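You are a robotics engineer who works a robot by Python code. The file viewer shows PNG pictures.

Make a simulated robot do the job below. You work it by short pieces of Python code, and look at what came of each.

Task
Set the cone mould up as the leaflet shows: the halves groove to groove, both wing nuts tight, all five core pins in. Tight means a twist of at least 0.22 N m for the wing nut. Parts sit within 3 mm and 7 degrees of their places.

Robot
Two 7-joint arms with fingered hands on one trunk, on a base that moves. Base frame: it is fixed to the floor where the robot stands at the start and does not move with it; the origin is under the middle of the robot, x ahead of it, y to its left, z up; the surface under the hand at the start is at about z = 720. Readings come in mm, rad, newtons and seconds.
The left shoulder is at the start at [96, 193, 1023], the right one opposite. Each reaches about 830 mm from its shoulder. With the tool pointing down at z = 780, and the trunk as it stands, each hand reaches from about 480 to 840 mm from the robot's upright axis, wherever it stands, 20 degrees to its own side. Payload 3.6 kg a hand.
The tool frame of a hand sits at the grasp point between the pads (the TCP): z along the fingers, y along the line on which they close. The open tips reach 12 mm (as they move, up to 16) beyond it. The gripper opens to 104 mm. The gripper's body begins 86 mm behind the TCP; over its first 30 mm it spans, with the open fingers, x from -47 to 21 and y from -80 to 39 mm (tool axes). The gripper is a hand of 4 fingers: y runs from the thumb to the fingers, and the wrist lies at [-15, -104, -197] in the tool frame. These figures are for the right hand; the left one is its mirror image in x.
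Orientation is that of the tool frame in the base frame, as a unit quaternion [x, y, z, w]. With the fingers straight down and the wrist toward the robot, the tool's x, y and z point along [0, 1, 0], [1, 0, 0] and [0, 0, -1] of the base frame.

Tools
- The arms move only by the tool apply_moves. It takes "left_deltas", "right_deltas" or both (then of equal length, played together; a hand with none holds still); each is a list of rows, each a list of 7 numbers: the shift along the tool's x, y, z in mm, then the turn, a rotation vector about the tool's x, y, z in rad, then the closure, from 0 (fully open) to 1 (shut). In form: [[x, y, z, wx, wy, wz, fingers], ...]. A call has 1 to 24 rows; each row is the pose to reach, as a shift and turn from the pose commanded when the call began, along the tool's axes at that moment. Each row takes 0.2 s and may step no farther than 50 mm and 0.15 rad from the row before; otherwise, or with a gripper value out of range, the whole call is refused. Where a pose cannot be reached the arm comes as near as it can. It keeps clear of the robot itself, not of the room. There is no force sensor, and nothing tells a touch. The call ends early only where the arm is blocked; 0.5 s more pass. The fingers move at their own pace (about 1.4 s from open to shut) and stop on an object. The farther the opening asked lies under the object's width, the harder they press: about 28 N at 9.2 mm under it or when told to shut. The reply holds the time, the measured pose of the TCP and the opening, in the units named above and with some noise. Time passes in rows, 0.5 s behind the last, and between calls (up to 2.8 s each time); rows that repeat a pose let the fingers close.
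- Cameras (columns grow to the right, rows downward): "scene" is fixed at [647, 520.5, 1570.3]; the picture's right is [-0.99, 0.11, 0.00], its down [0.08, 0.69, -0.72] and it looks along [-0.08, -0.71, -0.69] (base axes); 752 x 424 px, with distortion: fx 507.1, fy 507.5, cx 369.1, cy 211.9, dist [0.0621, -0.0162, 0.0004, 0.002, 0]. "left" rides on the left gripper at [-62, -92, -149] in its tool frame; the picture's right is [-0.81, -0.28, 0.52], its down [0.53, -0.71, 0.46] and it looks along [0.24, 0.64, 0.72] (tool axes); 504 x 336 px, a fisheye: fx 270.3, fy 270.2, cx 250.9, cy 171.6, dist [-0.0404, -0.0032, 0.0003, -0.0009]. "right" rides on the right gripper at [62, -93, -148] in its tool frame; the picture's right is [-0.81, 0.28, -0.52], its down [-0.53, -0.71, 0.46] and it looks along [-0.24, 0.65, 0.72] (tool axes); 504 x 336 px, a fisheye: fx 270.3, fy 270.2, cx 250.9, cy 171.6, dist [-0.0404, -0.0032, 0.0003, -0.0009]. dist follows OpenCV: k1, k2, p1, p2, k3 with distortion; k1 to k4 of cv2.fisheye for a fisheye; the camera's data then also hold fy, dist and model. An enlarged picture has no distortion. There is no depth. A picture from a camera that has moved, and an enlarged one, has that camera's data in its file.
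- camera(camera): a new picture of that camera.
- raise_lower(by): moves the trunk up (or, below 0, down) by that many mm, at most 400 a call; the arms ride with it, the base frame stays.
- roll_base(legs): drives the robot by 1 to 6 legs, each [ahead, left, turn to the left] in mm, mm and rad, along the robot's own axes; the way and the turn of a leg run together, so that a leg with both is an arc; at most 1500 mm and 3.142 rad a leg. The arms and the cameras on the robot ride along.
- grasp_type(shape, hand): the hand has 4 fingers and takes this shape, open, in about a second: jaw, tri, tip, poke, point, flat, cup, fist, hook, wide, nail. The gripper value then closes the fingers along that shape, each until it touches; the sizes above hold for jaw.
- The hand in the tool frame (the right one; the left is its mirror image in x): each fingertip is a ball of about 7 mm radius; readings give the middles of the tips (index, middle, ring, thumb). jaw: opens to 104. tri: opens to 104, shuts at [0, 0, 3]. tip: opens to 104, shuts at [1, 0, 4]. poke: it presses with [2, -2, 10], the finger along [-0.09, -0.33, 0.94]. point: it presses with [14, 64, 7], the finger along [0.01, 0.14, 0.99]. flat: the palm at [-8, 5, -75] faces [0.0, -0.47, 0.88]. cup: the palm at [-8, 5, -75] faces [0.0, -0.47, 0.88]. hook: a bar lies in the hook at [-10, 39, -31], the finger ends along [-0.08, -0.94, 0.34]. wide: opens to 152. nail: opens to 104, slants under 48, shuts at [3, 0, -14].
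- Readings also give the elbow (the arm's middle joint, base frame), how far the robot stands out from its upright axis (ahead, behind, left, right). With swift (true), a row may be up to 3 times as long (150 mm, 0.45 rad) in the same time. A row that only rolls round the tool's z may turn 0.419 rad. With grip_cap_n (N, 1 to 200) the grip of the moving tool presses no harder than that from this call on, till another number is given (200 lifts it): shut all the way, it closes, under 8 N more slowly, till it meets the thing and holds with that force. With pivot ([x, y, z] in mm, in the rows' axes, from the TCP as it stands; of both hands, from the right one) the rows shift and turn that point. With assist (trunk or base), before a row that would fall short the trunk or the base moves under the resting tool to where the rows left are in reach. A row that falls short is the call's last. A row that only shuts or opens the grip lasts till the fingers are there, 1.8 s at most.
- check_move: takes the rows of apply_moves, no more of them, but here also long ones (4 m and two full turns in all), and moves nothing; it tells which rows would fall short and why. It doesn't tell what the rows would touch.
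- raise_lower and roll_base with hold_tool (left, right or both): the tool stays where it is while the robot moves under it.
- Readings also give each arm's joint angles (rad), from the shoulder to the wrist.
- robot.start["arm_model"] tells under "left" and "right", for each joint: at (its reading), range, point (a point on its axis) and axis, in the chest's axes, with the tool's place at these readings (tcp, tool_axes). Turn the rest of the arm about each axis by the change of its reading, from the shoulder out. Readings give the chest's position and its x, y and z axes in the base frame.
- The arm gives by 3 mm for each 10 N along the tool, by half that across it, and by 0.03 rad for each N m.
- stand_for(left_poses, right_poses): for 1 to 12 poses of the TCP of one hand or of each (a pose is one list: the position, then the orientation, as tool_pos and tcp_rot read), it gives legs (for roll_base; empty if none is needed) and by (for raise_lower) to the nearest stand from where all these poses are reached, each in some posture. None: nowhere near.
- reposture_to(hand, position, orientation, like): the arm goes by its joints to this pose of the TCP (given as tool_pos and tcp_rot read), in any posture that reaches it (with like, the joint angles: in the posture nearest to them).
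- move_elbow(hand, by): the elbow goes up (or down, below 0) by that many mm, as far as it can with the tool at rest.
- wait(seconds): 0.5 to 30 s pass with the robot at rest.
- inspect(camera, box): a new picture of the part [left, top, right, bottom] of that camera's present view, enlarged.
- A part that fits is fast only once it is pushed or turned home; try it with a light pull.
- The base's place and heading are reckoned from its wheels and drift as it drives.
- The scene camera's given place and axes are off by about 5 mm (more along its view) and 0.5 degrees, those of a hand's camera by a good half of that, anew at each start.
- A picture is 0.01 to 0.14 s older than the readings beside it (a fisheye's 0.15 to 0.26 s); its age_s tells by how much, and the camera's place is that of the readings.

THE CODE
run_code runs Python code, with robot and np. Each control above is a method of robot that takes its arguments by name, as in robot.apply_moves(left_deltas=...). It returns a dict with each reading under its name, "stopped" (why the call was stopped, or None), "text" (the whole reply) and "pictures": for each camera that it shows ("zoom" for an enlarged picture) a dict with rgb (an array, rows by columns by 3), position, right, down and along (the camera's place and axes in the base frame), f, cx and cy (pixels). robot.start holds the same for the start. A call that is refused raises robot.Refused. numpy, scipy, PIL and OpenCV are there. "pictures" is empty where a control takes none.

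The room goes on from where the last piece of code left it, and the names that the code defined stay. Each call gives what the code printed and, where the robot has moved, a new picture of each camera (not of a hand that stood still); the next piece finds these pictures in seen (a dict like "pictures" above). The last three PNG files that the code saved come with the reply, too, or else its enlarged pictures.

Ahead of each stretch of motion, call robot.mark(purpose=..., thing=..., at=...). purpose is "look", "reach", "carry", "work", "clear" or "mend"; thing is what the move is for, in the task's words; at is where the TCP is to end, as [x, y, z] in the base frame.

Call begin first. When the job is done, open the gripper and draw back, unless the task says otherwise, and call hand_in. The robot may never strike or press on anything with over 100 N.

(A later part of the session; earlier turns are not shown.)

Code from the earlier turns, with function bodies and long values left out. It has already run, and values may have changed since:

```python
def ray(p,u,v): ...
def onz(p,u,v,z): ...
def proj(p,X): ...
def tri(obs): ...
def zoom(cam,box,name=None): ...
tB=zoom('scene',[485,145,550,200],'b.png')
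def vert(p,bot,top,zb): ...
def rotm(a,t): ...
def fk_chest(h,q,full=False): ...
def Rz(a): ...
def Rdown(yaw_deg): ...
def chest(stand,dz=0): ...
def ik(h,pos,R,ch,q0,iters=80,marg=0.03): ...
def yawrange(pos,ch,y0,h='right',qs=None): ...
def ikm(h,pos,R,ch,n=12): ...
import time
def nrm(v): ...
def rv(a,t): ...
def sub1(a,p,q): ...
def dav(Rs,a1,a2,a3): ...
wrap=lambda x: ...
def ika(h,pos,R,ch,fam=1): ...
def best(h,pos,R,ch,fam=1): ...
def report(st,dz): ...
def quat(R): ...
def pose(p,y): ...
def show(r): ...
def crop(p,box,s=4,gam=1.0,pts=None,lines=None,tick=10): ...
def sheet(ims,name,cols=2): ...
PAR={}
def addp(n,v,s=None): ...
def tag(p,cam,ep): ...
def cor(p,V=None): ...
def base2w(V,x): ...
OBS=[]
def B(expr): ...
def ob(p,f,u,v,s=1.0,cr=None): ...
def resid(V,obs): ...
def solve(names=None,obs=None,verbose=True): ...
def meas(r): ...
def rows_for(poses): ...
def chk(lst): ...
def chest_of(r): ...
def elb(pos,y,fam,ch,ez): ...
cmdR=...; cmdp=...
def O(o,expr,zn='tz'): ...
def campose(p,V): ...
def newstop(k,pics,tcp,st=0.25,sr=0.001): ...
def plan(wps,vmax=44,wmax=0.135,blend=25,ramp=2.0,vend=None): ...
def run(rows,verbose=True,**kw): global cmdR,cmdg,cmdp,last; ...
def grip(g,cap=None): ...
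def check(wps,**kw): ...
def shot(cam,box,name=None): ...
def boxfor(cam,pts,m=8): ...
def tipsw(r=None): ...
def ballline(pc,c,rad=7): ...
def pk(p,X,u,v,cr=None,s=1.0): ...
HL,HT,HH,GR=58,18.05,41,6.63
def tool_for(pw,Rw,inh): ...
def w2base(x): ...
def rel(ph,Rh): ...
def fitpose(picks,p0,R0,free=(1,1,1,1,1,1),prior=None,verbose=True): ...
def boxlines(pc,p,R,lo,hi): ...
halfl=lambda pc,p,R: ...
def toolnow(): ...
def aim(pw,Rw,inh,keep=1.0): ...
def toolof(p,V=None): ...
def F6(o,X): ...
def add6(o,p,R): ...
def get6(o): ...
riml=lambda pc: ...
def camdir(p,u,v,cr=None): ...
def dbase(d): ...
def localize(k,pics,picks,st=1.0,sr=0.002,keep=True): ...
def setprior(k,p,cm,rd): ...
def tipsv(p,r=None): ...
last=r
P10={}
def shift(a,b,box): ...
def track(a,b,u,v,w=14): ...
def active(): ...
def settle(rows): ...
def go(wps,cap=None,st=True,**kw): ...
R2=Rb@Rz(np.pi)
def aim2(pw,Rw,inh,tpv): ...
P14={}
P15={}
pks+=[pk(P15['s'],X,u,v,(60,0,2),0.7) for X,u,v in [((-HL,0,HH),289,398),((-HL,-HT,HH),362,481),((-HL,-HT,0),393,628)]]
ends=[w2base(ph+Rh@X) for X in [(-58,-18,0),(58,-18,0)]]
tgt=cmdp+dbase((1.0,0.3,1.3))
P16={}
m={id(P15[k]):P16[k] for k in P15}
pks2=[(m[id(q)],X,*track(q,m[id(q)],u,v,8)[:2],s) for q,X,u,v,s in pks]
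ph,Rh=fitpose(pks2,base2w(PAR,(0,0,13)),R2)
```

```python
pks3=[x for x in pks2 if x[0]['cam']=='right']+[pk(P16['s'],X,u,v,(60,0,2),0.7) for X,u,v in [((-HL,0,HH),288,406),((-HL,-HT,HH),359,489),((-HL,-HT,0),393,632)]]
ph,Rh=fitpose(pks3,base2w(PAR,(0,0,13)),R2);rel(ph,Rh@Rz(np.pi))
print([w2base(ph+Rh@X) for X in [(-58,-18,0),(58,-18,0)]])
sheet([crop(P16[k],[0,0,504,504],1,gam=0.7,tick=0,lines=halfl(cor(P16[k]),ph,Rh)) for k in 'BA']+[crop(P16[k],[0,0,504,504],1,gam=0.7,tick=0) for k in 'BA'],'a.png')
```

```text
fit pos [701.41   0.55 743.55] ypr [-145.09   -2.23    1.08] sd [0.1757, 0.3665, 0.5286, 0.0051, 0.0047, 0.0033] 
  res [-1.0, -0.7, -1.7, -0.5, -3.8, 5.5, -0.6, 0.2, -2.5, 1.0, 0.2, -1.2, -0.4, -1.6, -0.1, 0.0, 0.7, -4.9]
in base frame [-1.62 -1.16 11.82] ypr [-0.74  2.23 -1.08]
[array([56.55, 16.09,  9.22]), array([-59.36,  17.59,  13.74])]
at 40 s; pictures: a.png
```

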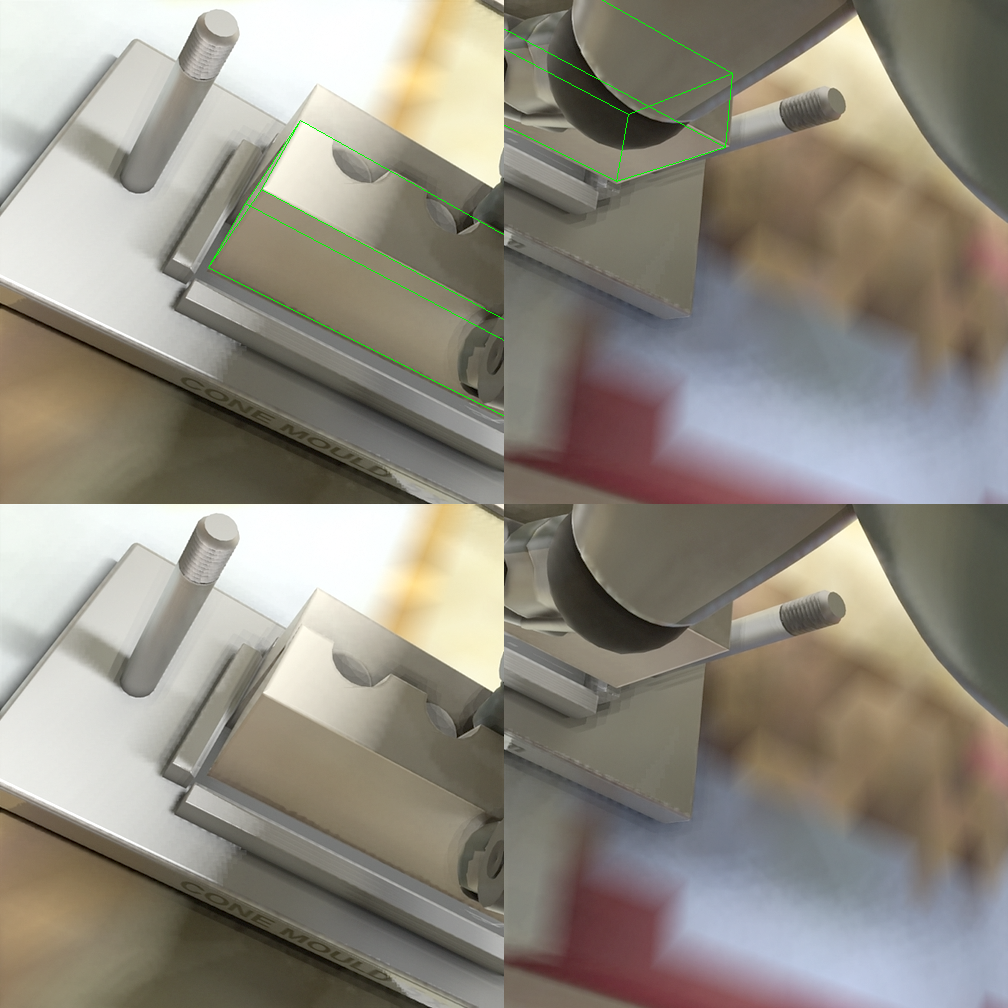

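```python
tgt=cmdp+dbase((1.2,0.2,-0.3))
robot.mark(purpose='carry',thing='second mould half',at=tgt.tolist())
r=go([(tgt,cmdR,1)],vmax=2)
r=grip(0.72,cap=12)
P17={}
P17['B']=shot('right',[115,140,245,270]);P17['A']=shot('right',[255,225,365,335]);P17['s']=shot('scene',[255,315,360,385])
sheet([crop(P17['B'],[0,0,504,504],1,gam=0.7,tick=0),crop(P17['A'],[0,0,504,504],1,gam=0.7,tick=0)],'a.png');crop(P17['s'],[60,0,700,421],2,gam=0.7).save('c.png')
```

```text
t 40.5 pos [701.6  10.6 787.9] err [1.21 0.59 1.32] rot err [-0.0032, -0.0045, 0.0041] open 12.7 g 1
  tips [[8.6, 13.7, 4.0], [-8.7, 13.8, 4.4], [-24.4, -5.8, -61.1], [0.3, -17.2, 2.9]] q [1.787, 0.812, -1.602, 1.951, 0.693, -1.801, 2.142] elbow [497.5, -155.6, 1036.8] chest z 1127.3
t 42.0 pos [700.8  11.4 787.8] err [0.41 1.39 1.22] rot err [-0.0032, -0.0045, 0.0035] open 33.6 g 0.72
  tips [[7.5, 24.8, 4.1], [-8.8, 23.8, 3.9], [-25.2, -7.6, -55.9], [0.3, -23.1, 3.3]] q [1.785, 0.812, -1.602, 1.953, 0.691, -1.799, 2.143] elbow [495.2, -155.7, 1037.0] chest z 1127.3
at 42 s; pictures: scene, right, a.png, c.png
```

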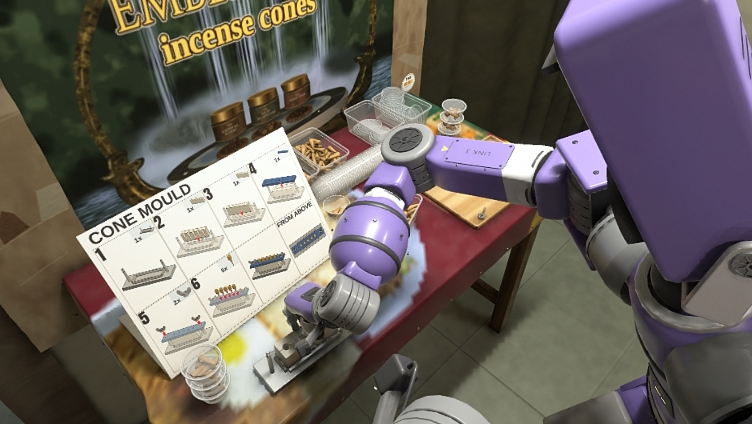

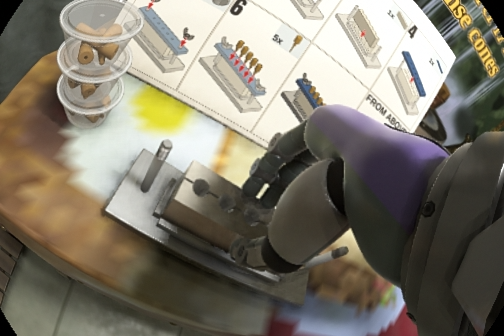

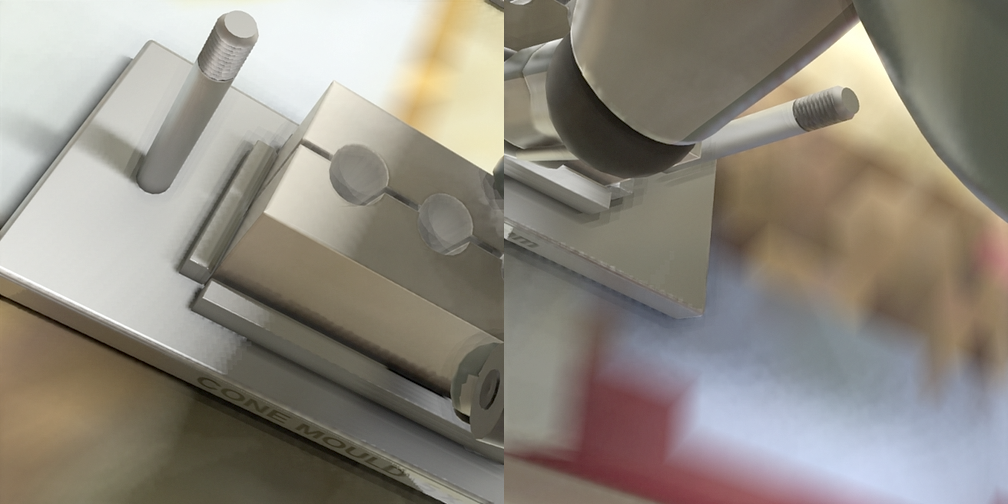

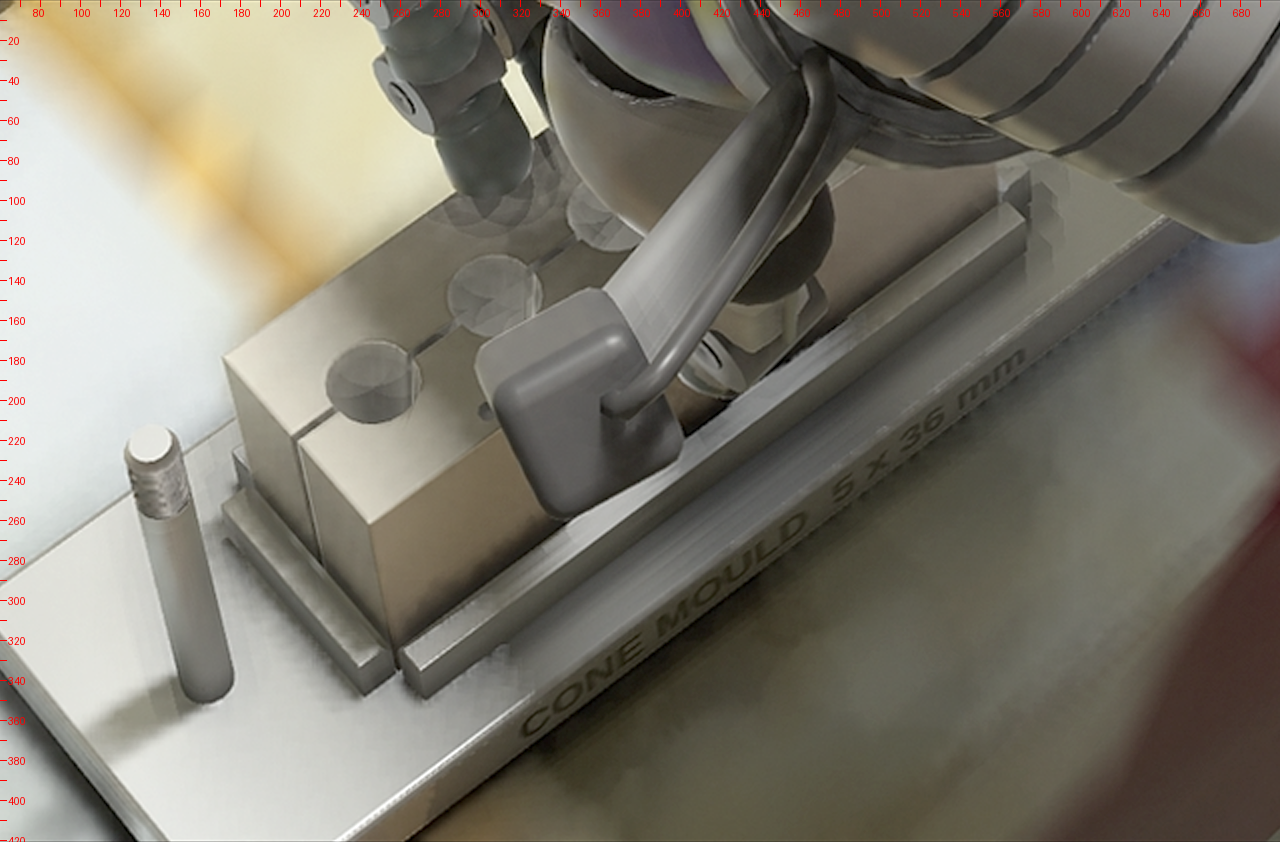

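```python
barc=O('r','0,0,0')(PAR);baryaw=np.degrees(PAR['ryaw'])-90;print(barc,baryaw)
Rbar=Rdown(baryaw-1)@rotm([1,0,0],np.radians(-1.4))
print('thumb/finger tip heights',(Rbar@[0,-25,2.5])[2],(Rbar@[0,25,3.7])[2])
wps=[(cmdp+[0,0,55],cmdR,0.7),([480,-240,845],-54,0.55),(barc+[12,14,95],Rbar,0.46),(barc+[0,0,38],Rbar,0.46)]
rows=settle(plan(wps,blend=36));print(len(rows));t=robot.check_move(right_deltas=rows_for(rows))['text'];print(t)
print([np.round(w2base(p)).tolist() for p,R,g in rows[:5]])
if t.startswith('every'):
    robot.mark(purpose='reach',thing='blue clamp bar',at=(barc+[0,0,12]).tolist())
    r=run(rows)
    P18={}
    P18['m']=shot('scene',[262,300,362,378]);P18['B']=shot('right',[130,170,260,300]);P18['A']=shot('right',[270,245,360,335]);P18['s']=shot('scene',[440,135,515,195])
    crop(P18['m'],[60,0,700,421],2).save('a.png');sheet([crop(P18[k],[0,0,504,504],1,tick=0) for k in 'BA'],'b.png')
```

```text
[ 239.93 -481.43  722.7 ] -53.739917594518865
thumb/finger tip heights -3.110058178269287 -3.0880910583740486
21
every row is in reach
right fingertips at the last pose, as now bent (base frame): [[261.0, -497.0, 757.0], [246.0, -506.0, 757.0], [215.0, -489.0, 816.0], [227.0, -463.0, 757.0]]
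[[3.0, 7.0, 72.0], [-4.0, 6.0, 102.0], [-37.0, -2.0, 110.0], [-78.0, -12.0, 111.0], [-119.0, -21.0, 111.0]]
t 46.5 pos [ 240.3 -479.7  762. ] err [0.37 1.73 1.3 ] rot err [0.0027, 0.0024, 0.0047] open 54.5 g 0.46
  tips [[8.8, 34.5, 4.2], [-9.0, 34.0, 3.4], [-25.1, -7.9, -55.0], [-1.0, -35.5, 3.4]] q [1.623, 2.183, -2.248, 1.436, 0.853, 0.171, 1.216] elbow [123.9, -217.9, 1176.8] chest z 1128.0
at 47 s; pictures: scene, right, a.png, b.png
```

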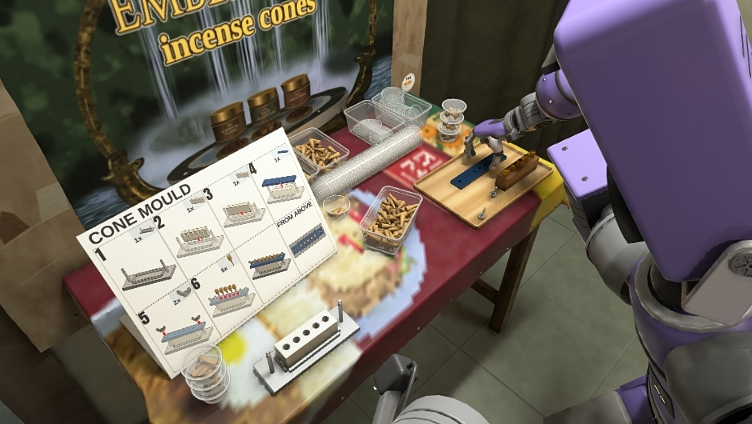

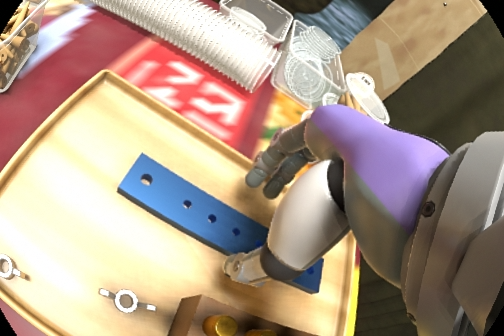

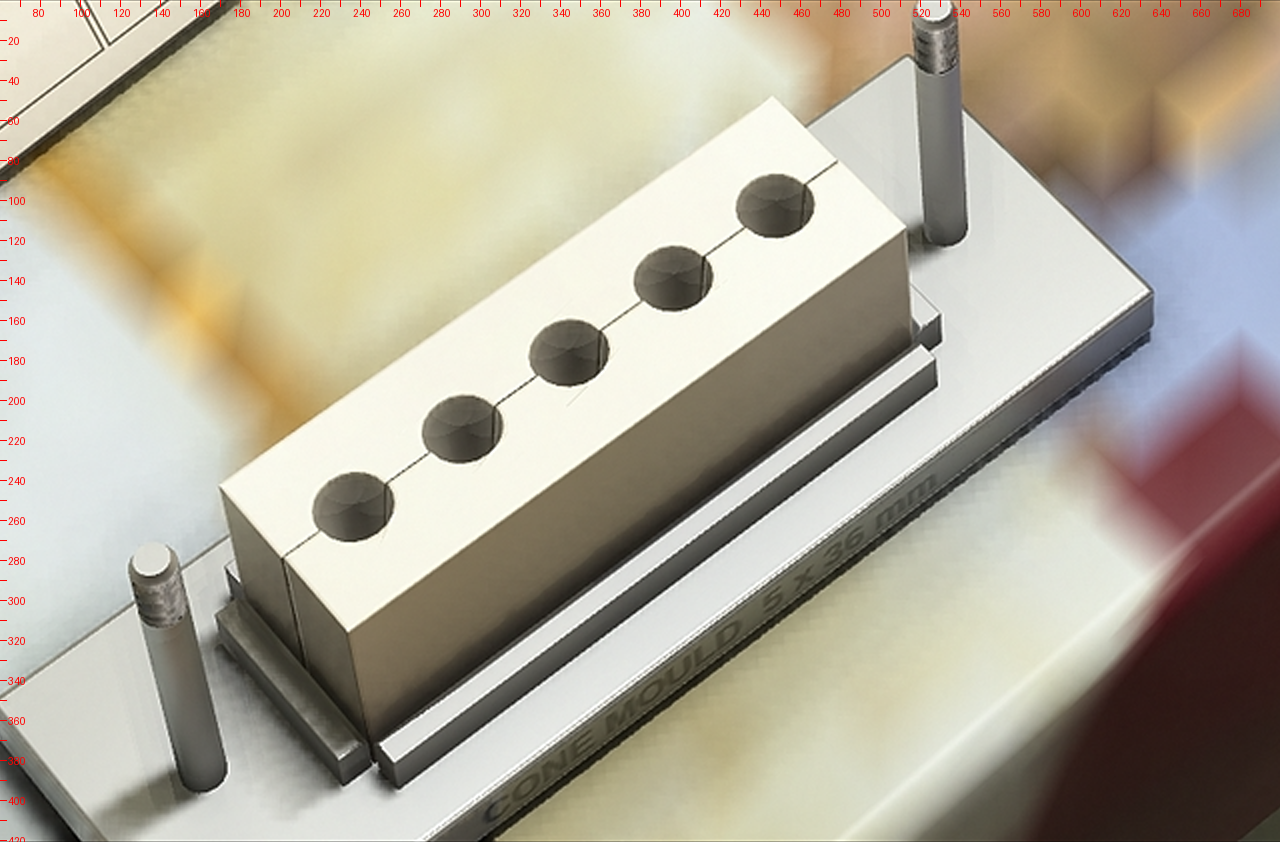

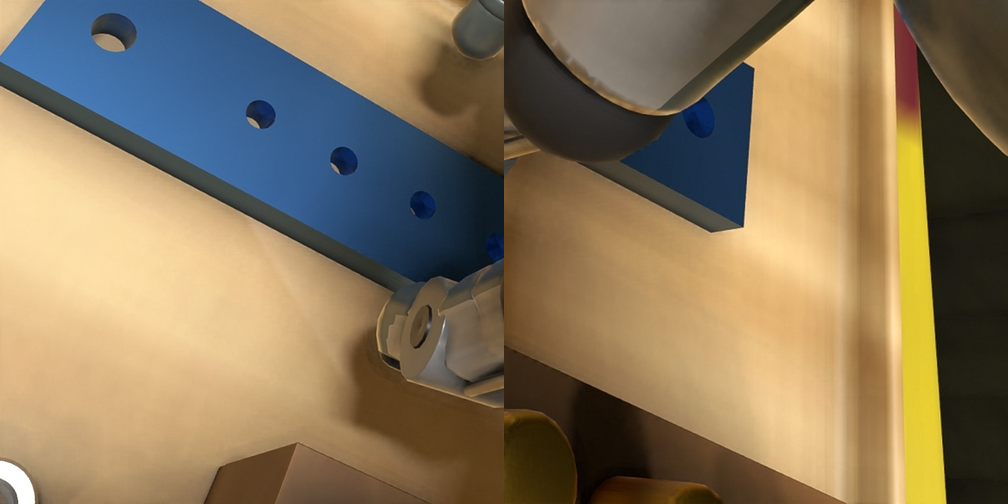

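```python
P18['B2']=shot('right',[110,140,250,280]);P18['n1']=shot('right',[92,268,162,335]);P18['n2']=shot('right',[0,240,55,295]);P18['rk']=shot('right',[170,280,290,336])
P18['sn']=shot('scene',[468,183,512,226]);P18['sr']=shot('scene',[488,143,548,196])
crop(P18['B2'],[0,0,504,504],2).save('a.png');sheet([crop(P18[k],[0,0,504,504],1) for k in ('n1','n2','rk')]+[crop(P10['n'],[0,0,504,504],1)],'b.png');crop(P18['sn'],[200,0,560,421],2).save('c.png')
```

```text
at 47 s; pictures: a.png, b.png, c.png
```

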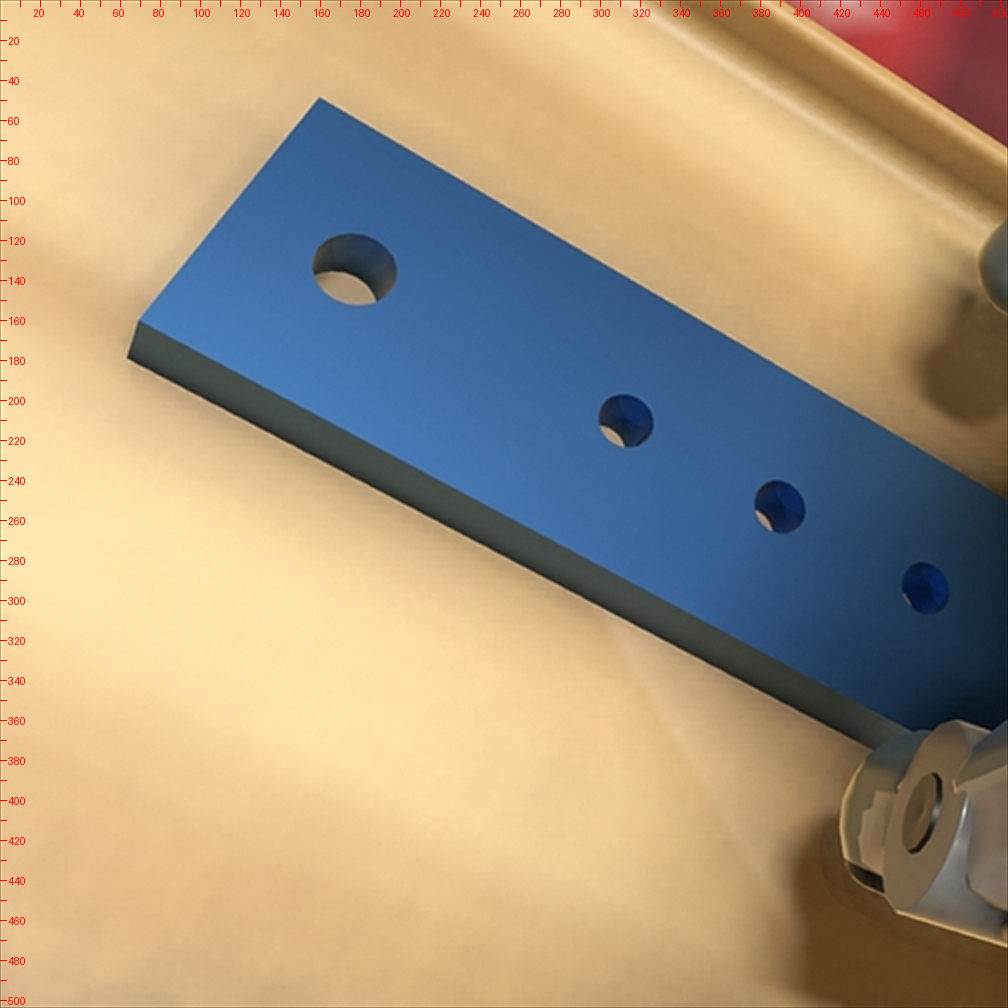

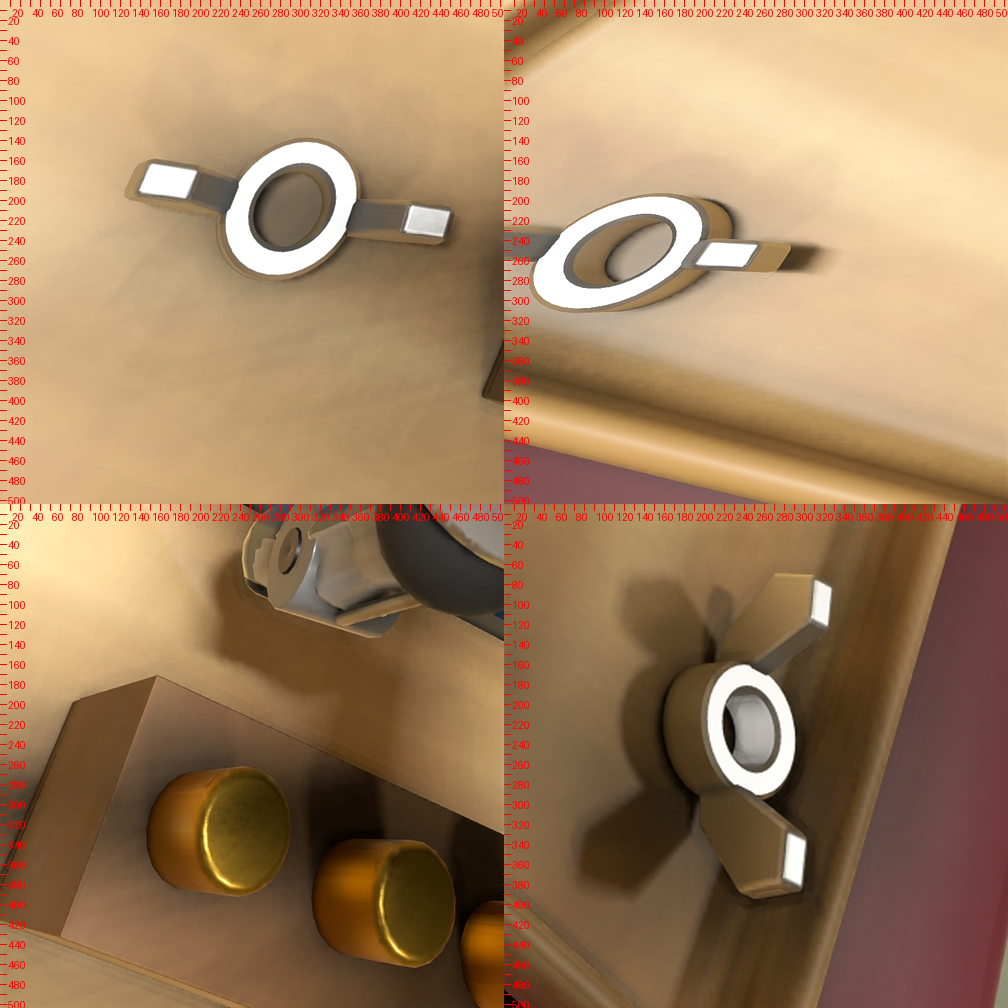

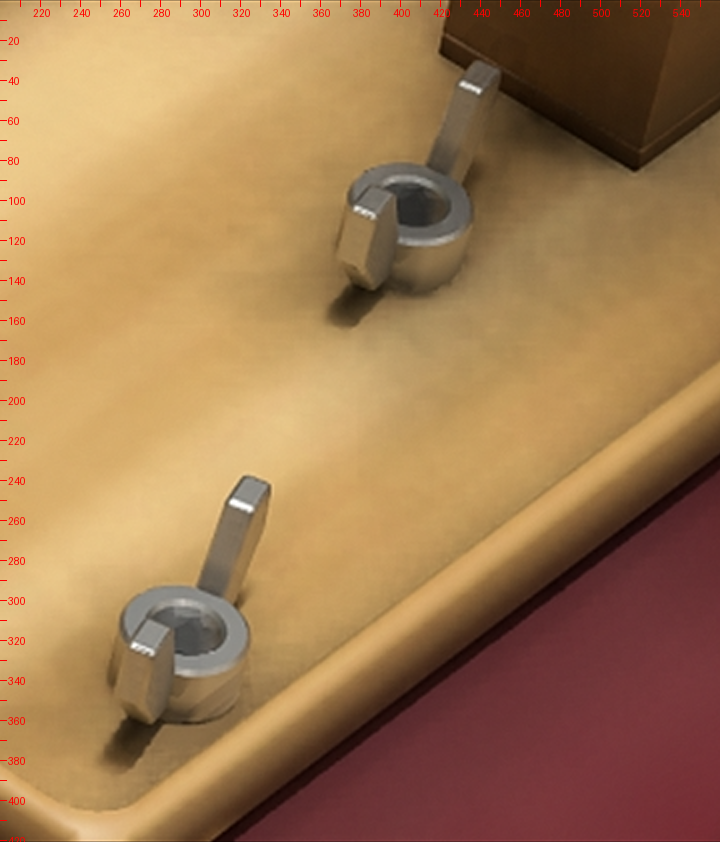

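```python
newstop('k18',P18.values(),last['right_tool_pos'],1.0,0.002);setprior('k18',P18['B'],cmdp,last['right_tool_pos'])
c=(0,0,2)
for e,u,v in [('rl,-rw,rth',319,97),('rl,rw,rth',139,320),('rl,rw,0',127,357),('sp,0,rth',355,269),('2*pp,0,rth',626,421),('pp,0,rth',780,507),('0,0,rth',925,588)]: ob(P18['B2'],O('r',e),u,v,0.8,c)
for e,u,v in [('-rl,-rw,rth',755-504,68),('-rl,rw,rth',744-504,227),('-rl,rw,0',712-504,233)]: ob(P18['A'],O('r',e),u,v,1.2)
for n,v in dict(n1x=238,n1y=-381,n1yaw=1.3,n2x=287,n2y=-309,n2yaw=1.3,nh=9,nw=16,nz=18,kx=158,ky=-446,kyaw=0.63,kl=66,kw=16,kh=39,kp=24,ph_=57).items(): addp(n,v,None)
for p,o,e,u,v,cr in [(P18['n1'],'n1','0,0,nh',291,207,None),(P18['n1'],'n1','nw,0,nz',168,180,None),(P18['n1'],'n1','-nw,0,nz',427,220,None),
  (P18['n2'],'n2','0,0,nh',114,253,None),(P18['n2'],'n2','-nw,0,nz',223,254,None),(P10['n'],'n2','0,0,nh',247,226,None),(P10['n'],'n2','-nw,0,nz',317,99,None),(P10['n'],'n2','nw,0,nz',291,354,None)]: ob(p,O(o,e),u,v,1.8,cr)
for o,e,u,v in [('n1','0,0,nh',410,203),('n1','nw,0,nz',372,199),('n1','-nw,0,nz',480,76),('n2','0,0,nh',185,631),('n2','nw,0,nz',149,634),('n2','-nw,0,nz',246,491)]: ob(P18['sn'],O(o,e),u,v,0.8,(200,0,2))
for e,u,v in [('2*kp,0,ph_',245,326),('kp,0,ph_',416,399),('kl,-kw,kh',157,172),('kl,-kw,0',73,198),('kl,kw,kh',60,432)]: ob(P18['rk'],O('k',e),u,v,1.5)
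for e,u,v in [('2*kp,0,ph_',296,185),('kp,0,ph_',346,151),('0,0,ph_',395,116),('-kp,0,ph_',444,82),('-2*kp,0,ph_',491,49),('kl,-kw,kh',223,219),('kl,kw,kh',302,265),('-kl,kw,kh',543,94),('kl,kw,0',281,355),('kl,-kw,0',203,309),('-kl,kw,0',517,184)]: ob(tB,O('k',e),u,v,1.2)
def active(): return [n for n in PAR if n.split('_')[0] not in ('k8','k15','k16') and n[:2] not in ('g6','g7')]
t=time.time();solve(active());print(time.time()-t)
print('vis-cmd',toolof(P18['B'],PAR)[0]-cmdp,'bar',O('r','0,0,0')(PAR))
pc=cor(P18['B2'])
for uv in [(313,265),(397,273),(598,419),(654,423)]: print(onz(pc,(uv[0]-.5)/2,(uv[1]-.5)/2,PAR['tz']+PAR['rth']))
```

```text
scene_t0=-3.623(2.1) scene_r0=0.005129(0.001) scene_t1=1.309(2.2) scene_r1=0.009619(0.0018) scene_t2=-7.003(2.1) scene_r2=-0.001025(0.0017) right_t0=-2.868(1.4) right_r0=6.294e-05(0.0012) right_t1=0.6712(1.2) right_r1=-0.004096(0.0012) right_t2=-2.981(1.9) right_r2=0.001261(0.0011) left_t0=-0.5183(2.1) left_r0=0.002696(0.0037) left_t1=0.2909(2) left_r1=0.0008452(0.0036) left_t2=-2.344(2.4) left_r2=0.0006284(0.0036) dx=1.71(1.4) dy=2.183(1.3) dth=0.002908(0.0021) bx=702.2(0.49) by=2.39(0.52) bz=732.3(2.6) byaw=0.6217(0.001) sp=80.02(0.078) hs=65.65(0.16) pl=58.5(0.092) pw=18.58(0.077) rt=5.751(0.072) rh=8.554(0.095) ll=57.82(0.07) sl=17.87(0.041) ch=1.618(0.22) bl=98.97(0.29) bw=34.17(0.23) h1x=342.6(0.43) h1y=-401.2(0.42) h1yaw=2.527(0.0016) h2x=293.9(0.47) h2y=-485.9(0.45) h2yaw=0.6526(0.0019) tz=722.7(2.6) hl=57.91(0.073) ht=18.05(0.082) hh=41.14(0.18) gr=6.621(0.049) pp=21.98(0.041) rx=239.9(0.47) ry=-481.7(0.46) ryaw=0.6325(0.0012) rl=94.97(0.12) rw=17.96(0.057) rth=9.411(0.16) k0_t0=-0.01014(0.95) k0_r0=0.0008292(0.0014) k0_t1=-0.08417(0.95) k0_r1=-0.000126(0.0014) k0_t2=-0.4379(0.73) k0_r2=0.0007963(0.0018) k1_t0=0.1324(0.56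) k1_r0=0.0001608(0.0016) k1_t1=-0.9471(0.58) k1_r1=-6.786e-05(0.0016) k1_t2=-0.438(0.46) k1_r2=6.321e-05(0.0012) k2_t0=0.4023(0.64) k2_r0=0.001034(0.0017) k2_t1=0.7749(0.68) k2_r1=-0.0001239(0.0016) k2_t2=-0.4946(0.62) k2_r2=-4.997e-05(0.0014) k3_t0=0.1626(0.37) k3_r0=-0.0002943(0.0023) k3_t1=0.6908(0.39) k3_r1=0.0004406(0.002) k3_t2=-0.2657(0.5) k3_r2=0.0009291(0.0013) k4_t0=0.7453(0.36) k4_r0=-0.001988(0.0024) k4_t1=0.5347(0.38) k4_r1=0.0024(0.0022) k4_t2=1.16(0.46) k4_r2=-0.00149(0.0014) k6_t0=-0.2515(0.35) k6_r0=-0.00109(0.0021) k6_t1=0.4054(0.36) k6_r1=0.002164(0.0023) k6_t2=0.5613(0.49) k6_r2=0.0007665(0.0016) k7_t0=-0.1492(0.34) k7_r0=-0.001162(0.002) k7_t1=-0.5919(0.36) k7_r1=-0.001177(0.0022) k7_t2=3.445(0.5) k7_r2=0.0004514(0.0016) k9_t0=1.069(0.43) k9_r0=0.0009204(0.0024) k9_t1=-0.1861(0.43) k9_r1=0.0004859(0.0022) k9_t2=3.145(0.58) k9_r2=-0.0007074(0.002) s1x=701.2(0.5) s1y=3.802(0.54) s1yaw=0.5867(0.0022) k10_t0=0.7527(0.42) k10_r0=0.0004617(0.0017) k10_t1=0.151(0.42) k10_r1=-0.0003219(0.0017) k10_t2=0.5567(0.42) k10_r2=-0.001067(0.0014) k13_t0=0.4461(0.37) k13_r0=-7.641e-05(0.0017) k13_t1=1.033(0.39) k13_r1=0.0002178(0.0017) k13_t2=0.6532(0.49) k13_r2=0.00101(0.0015) k14_t0=-0.3299(0.36) k14_r0=0.001131(0.0018) k14_t1=1.413(0.39) k14_r1=-7.712e-05(0.0017) k14_t2=-1.236(0.5) k14_r2=-0.0008061(0.0015) k18_t0=0.9618(0.37) k18_r0=-1.116e-05(0.0016) k18_t1=1.427(0.4) k18_r1=-0.001035(0.0016) k18_t2=1.045(0.43) k18_r2=0.0001965(0.0011) n1x=232.8(0.45) n1y=-380.9(0.45) n1yaw=0.8198(0.0069) n2x=282.7(0.43) n2y=-307.5(0.43) n2yaw=0.9009(0.0074) nh=7.894(0.27) nw=14.95(0.086) nz=19.12(0.24) kx=152.6(0.51) ky=-445.5(0.54) kyaw=0.6295(0.0024) kl=67.74(0.25) kw=15.81(0.099) kh=39.22(0.35) kp=27.41(0.13) ph_=55.73(0.33)
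rms 0.59194571628918
  out right h2:pp+gr,0,hh 193.8 141.8 [2.26 0.53]
  out scene h1:-hl,-ht,0 159.2 298.8 [-1.08  2.23]
  out right h1:-pp-gr,0,hh 265.1 144.0 [-2.55 -1.19]
50.8409469127655
vis-cmd [0.42 1.18 1.35] bar [ 239.89 -481.67  722.7 ]
[ 306.32 -430.27  732.11]
[ 302.39 -438.64  732.11]
[ 276.89 -452.51  732.11]
[ 273.77 -458.83  732.11]
at 47 s; pictures: none, as the robot has not moved
```

```python
barc=O('r','0,0,0')(PAR)
tgt=barc+[-0.3,-0.7,10.6]
robot.mark(purpose='reach',thing='blue clamp bar',at=tgt.tolist())
r=go([(tgt,Rbar,0.53)],vmax=14,st=False,vend=2.5)
r=grip(1.0,cap=15)
P19={}
P19['B']=shot('right',[105,125,255,275]);P19['A']=shot('right',[285,230,375,320]);P19['s']=shot('scene',[447,145,510,195])
crop(P19['B'],[0,0,504,504],2).save('a.png');crop(P19['A'],[0,0,504,504],1,gam=0.7).save('b.png');crop(P19['s'],[100,0,650,421],2,gam=0.7).save('c.png')
```

```text
t 47.8 pos [ 239.5 -481.4  735.2] err [-0.09  0.97  1.9 ] rot err [0.0021, 0.0042, 0.0002] open 48.0 g 0.53
  tips [[8.8, 32.1, 3.3], [-8.6, 32.1, 3.2], [-26.0, -7.3, -56.5], [0.0, -29.3, 2.3]] q [1.745, 2.147, -2.346, 1.372, 0.857, 0.168, 1.187] elbow [124.7, -223.0, 1155.8] chest z 1128.0
t 49.1 pos [ 239.1 -480.7  737.2] err [-0.49  1.67  3.9 ] rot err [0.0072, 0.008, 0.0002] open 33.8 g 1.0
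  tips [[9.2, 22.3, 4.4], [-9.4, 23.1, 3.0], [-26.0, -7.3, -56.5], [0.2, -27.2, 3.0]] q [1.733, 2.145, -2.342, 1.374, 0.859, 0.169, 1.194] elbow [125.5, -224.7, 1157.0] chest z 1128.8
at 49 s; pictures: scene, right, a.png, b.png, c.png
```

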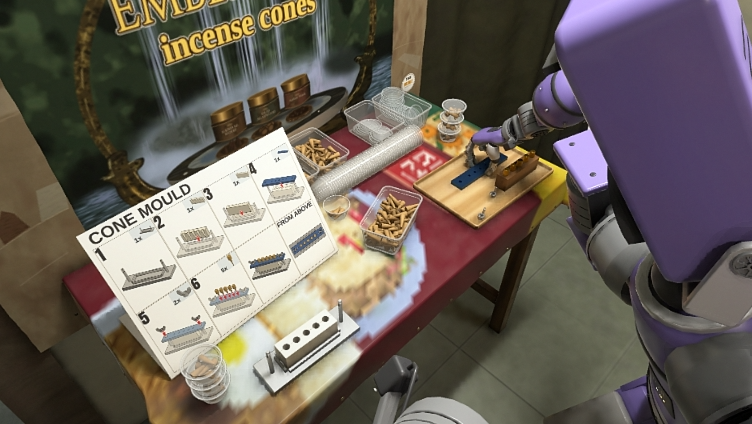

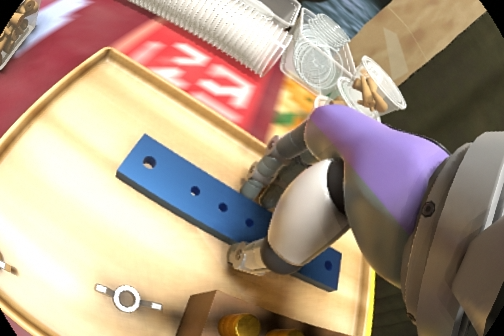

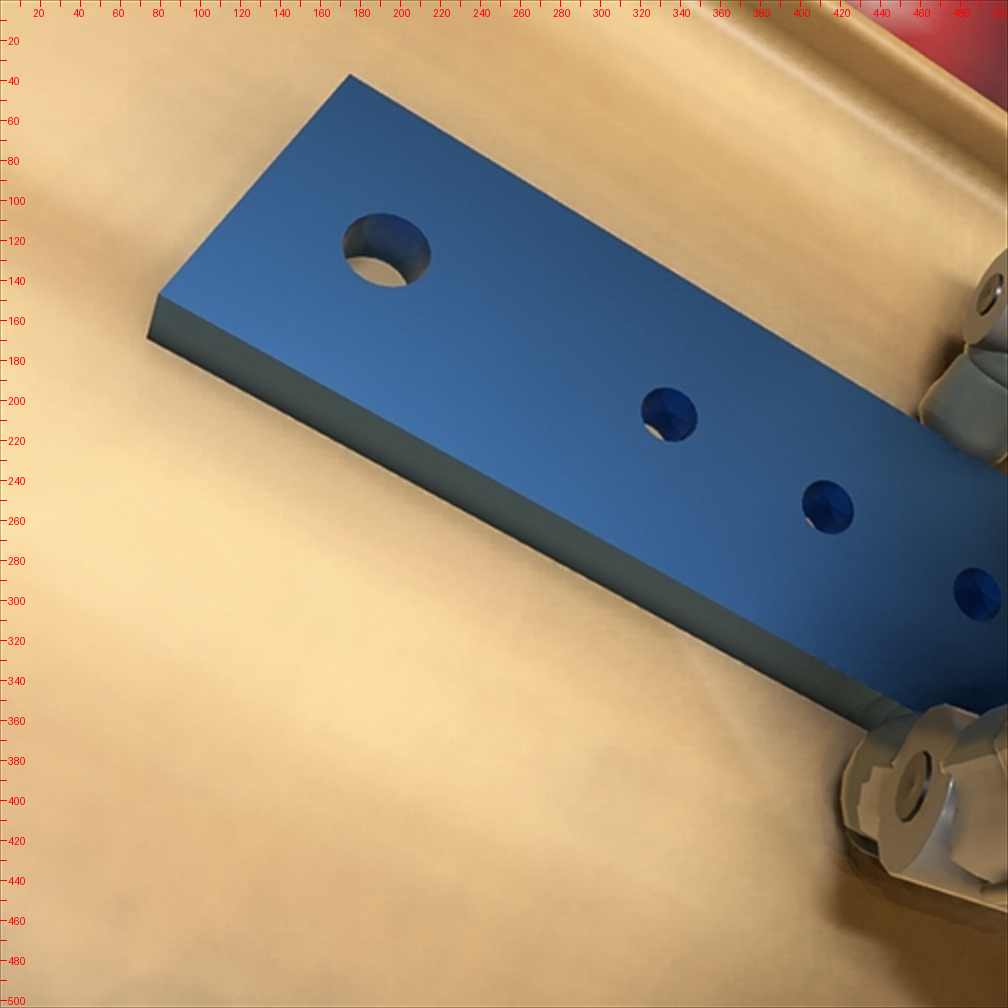

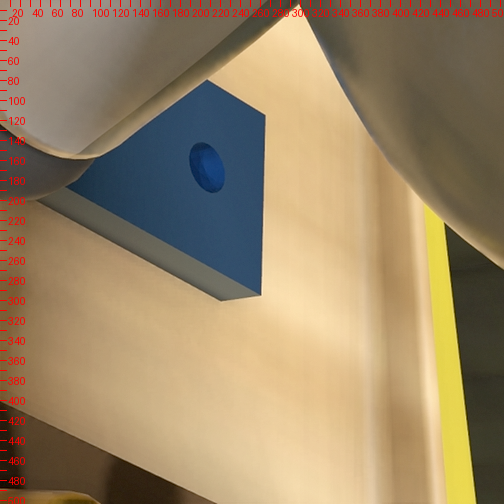

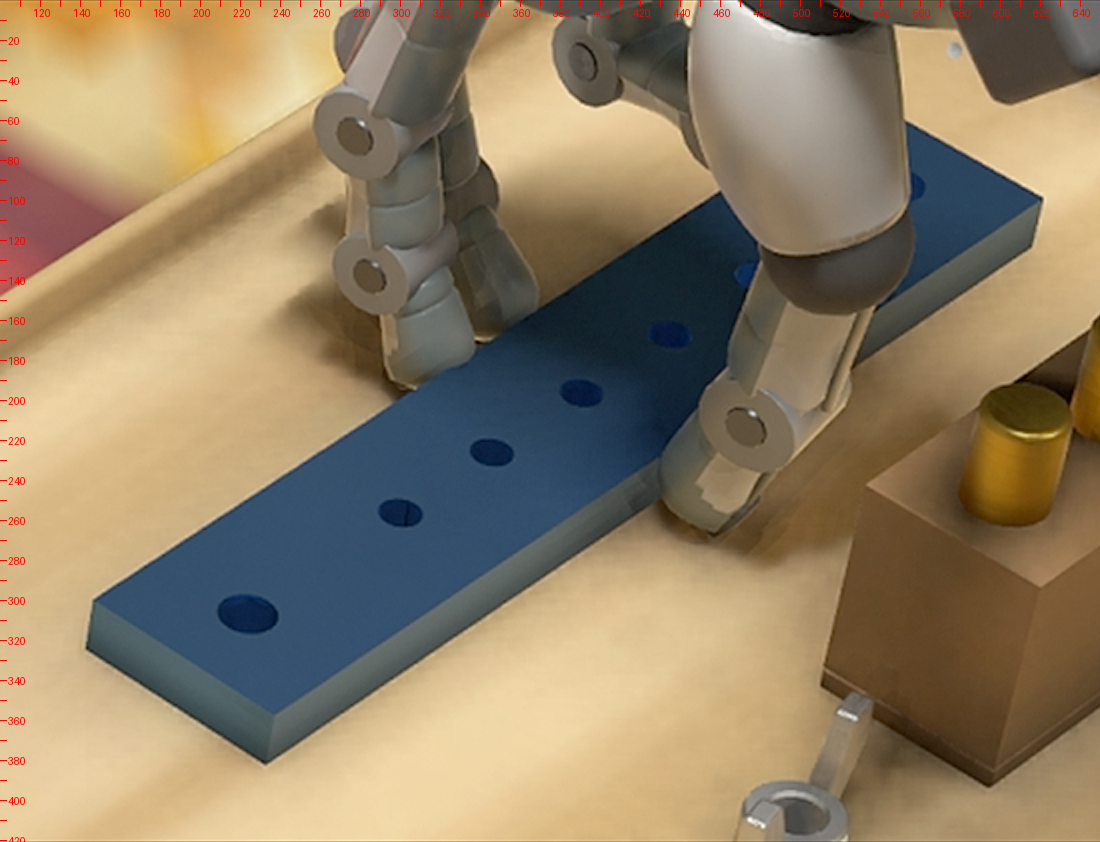

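```python
robot.mark(purpose='carry',thing='blue clamp bar',at=base2w(PAR,(0,0,53)).tolist())
r=go([(cmdp+[0,0,20],cmdR,1)],vmax=7)
P20={}
P20['B']=shot('right',[105,125,255,275]);P20['A']=shot('right',[285,230,375,320]);P20['s']=shot('scene',[447,140,510,190])
sheet([crop(P20[k],[0,0,504,504],1,gam=0.7,tick=0) for k in 'BA'],'a.png');crop(P20['s'],[100,0,650,421],2,gam=0.7).save('c.png')
```

```text
t 50.7 pos [ 239.1 -481.3  753. ] err [-0.49  1.07 -0.3 ] rot err [-0.0005, -0.0008, 0.0003] open 31.2 g 1
  tips [[7.7, 20.7, 3.8], [-8.8, 21.8, 2.2], [-24.8, -4.3, -66.5], [0.6, -24.5, 2.3]] q [1.67, 2.175, -2.279, 1.414, 0.857, 0.168, 1.201] elbow [123.2, -219.0, 1167.9] chest z 1127.3
at 51 s; pictures: scene, right, a.png, c.png
```

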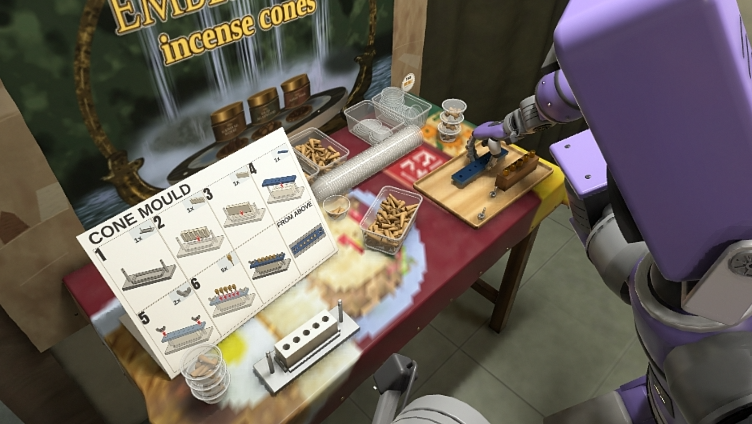

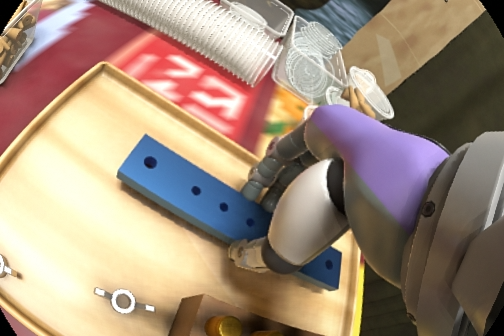

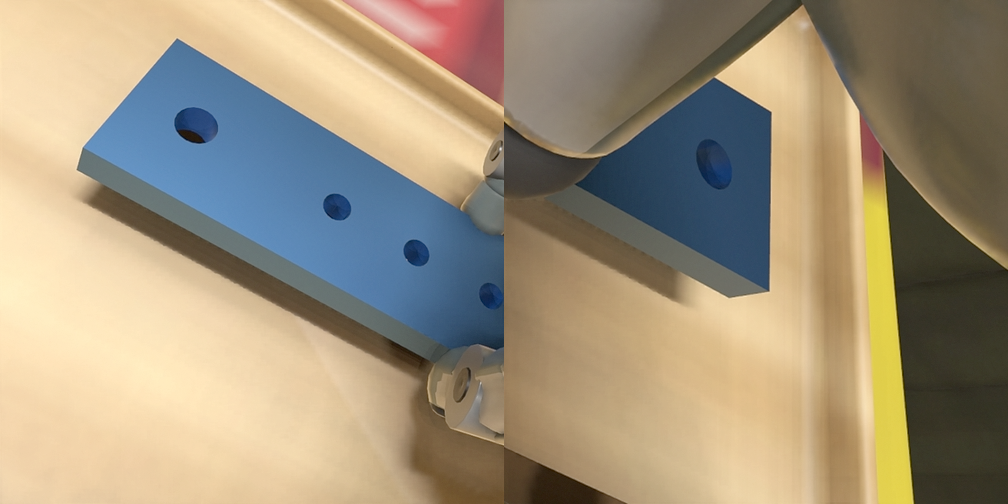

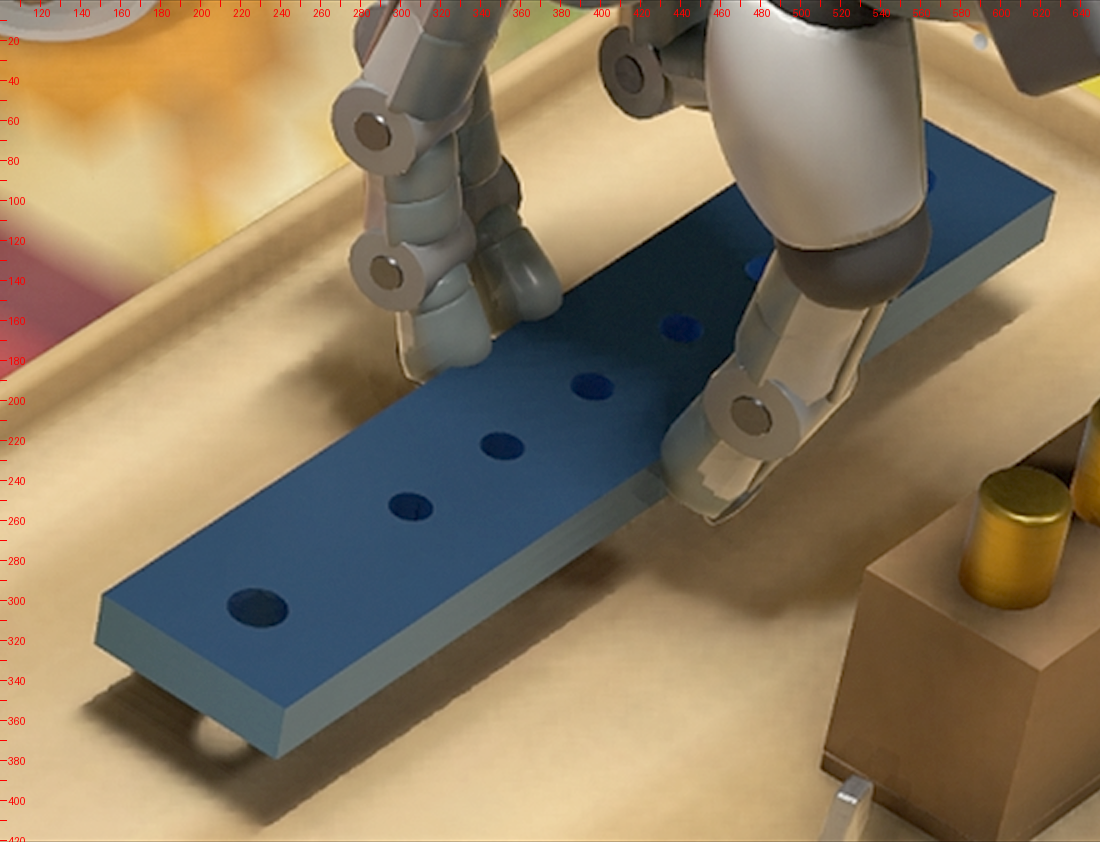

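```python
RL,RW,RT_=95,17.97,9.45
pks=[pk(P20['B'],X,u,v,None,0.8) for X,u,v in [((RL,-RW,RT_),177.5,38),((RL,RW,RT_),83,148.5),((RL,RW,0),77,170),((80,0,RT_),196.5,125),((44,0,RT_),337,206.5),((22,0,RT_),416,252.5),((0,0,RT_),490.5,296)]]
pks+=[pk(P20['A'],X,u-504,v,None,1.2) for X,u,v in [((-RL,-RW,RT_),772,112),((-RL,RW,RT_),769,292),((-RL,RW,0),729,297),((-80,0,RT_),714,164)]]
pks+=[pk(P20['s'],X,u,v,(100,0,2),1.5) for X,u,v in [((RL,-RW,RT_),102,595),((RL,RW,RT_),285,708),((RL,RW,0),277,759),((80,0,RT_),257,608),((44,0,RT_),410,506),((22,0,RT_),502,446),((0,0,RT_),592,386),((-22,0,RT_),682,328),((-RL,RW,RT_),1055,191),((-RL,RW,0),1044,240)]]
ph,Rh=fitpose(pks[:11],barc+[0,0,16],Rz(PAR['ryaw']));tp,tR=toolof(P20['B']);inh=(tR.T@(ph-tp),tR.T@Rh);print(inh)
print('tips in bar frame',(np.array(last['right_fingertips'])-inh[0])@inh[1])
ph2,Rh2=fitpose(pks[11:],ph,Rh,free=(1,1,1,1,1,1),prior=(1,1,1,.05,.05,.05))
c=(0,0,2)
pk19=[pk(P19['B'],X,u,v,c,0.8) for X,u,v in [((RL,-RW,RT_),350,73),((RL,RW,RT_),158,294),((RL,RW,0),147,338),((80,0,RT_),386.5,250),((44,0,RT_),669,414),((22,0,RT_),828,507),((0,0,RT_),977,594)]]+[pk(P19['A'],X,u,v,None,1.2) for X,u,v in [((-RL,-RW,RT_),265,115),((-RL,RW,RT_),261,295),((-RL,RW,0),221,301),((-80,0,RT_),207,167)]]
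a,b=fitpose(pk19,barc,Rz(PAR['ryaw']));tp,tR=toolof(P19['B']);print(tR.T@(a-tp))
q=shot('right',[228,160,288,220]);q2=shot('right',[215,225,275,285]);sheet([crop(q,[0,0,504,504],1,tick=0),crop(q2,[0,0,504,504],1,tick=0)],'a.png')
```

```text
fit pos [ 239.16 -482.42  738.64] ypr [36.09  0.17 -0.93] sd [0.0972, 0.12, 0.1863, 0.0067, 0.0046, 0.0016] 
  res [-0.3, 0.0, -0.2, -0.4, 0.4, -1.1, -0.1, 0.9, -0.0, 0.7, 0.1, 0.5, 0.1, 0.1, 0.4, -0.2, -0.7, -0.3, 0.7, -0.0, -0.1, -0.0]
(array([ 0.77, -1.45, 13.87]), array([[ 1.  , -0.01,  0.  ],
       [-0.01, -1.  ,  0.01],
       [ 0.  , -0.01, -1.  ]]))
tips in bar frame [[  6.62 -22.13  10.3 ]
 [ -9.89 -23.    11.88]
 [-25.68   4.    80.28]
 [  0.11  23.17  11.34]]
fit pos [ 238.73 -482.11  738.53] ypr [35.99  0.22 -0.27] sd [0.3445, 0.7498, 0.6221, 0.0137, 0.009, 0.0025] 
  res [-0.0, -0.4, -0.0, 0.4, -0.2, -0.6, 0.2, 0.0, 0.2, 0.3, 0.0, 0.2, -0.0, 0.3, -0.5, 0.1, 0.2, 0.1, -0.0, -0.5]
fit pos [ 237.87 -480.04  723.43] ypr [35.93 -0.05 -0.27] sd [0.0961, 0.1174, 0.1858, 0.0067, 0.0045, 0.0015] 
  res [-0.4, 0.3, -0.0, 0.2, -0.1, -1.1, 0.4, 0.0, 0.1, 0.4, -0.2, 0.2, -0.0, 0.3, 0.3, -0.2, -0.5, 0.2, 0.8, -0.5, -0.4, 0.0]
[ 1.39 -2.13 13.7 ]
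at 51 s; pictures: a.png
```

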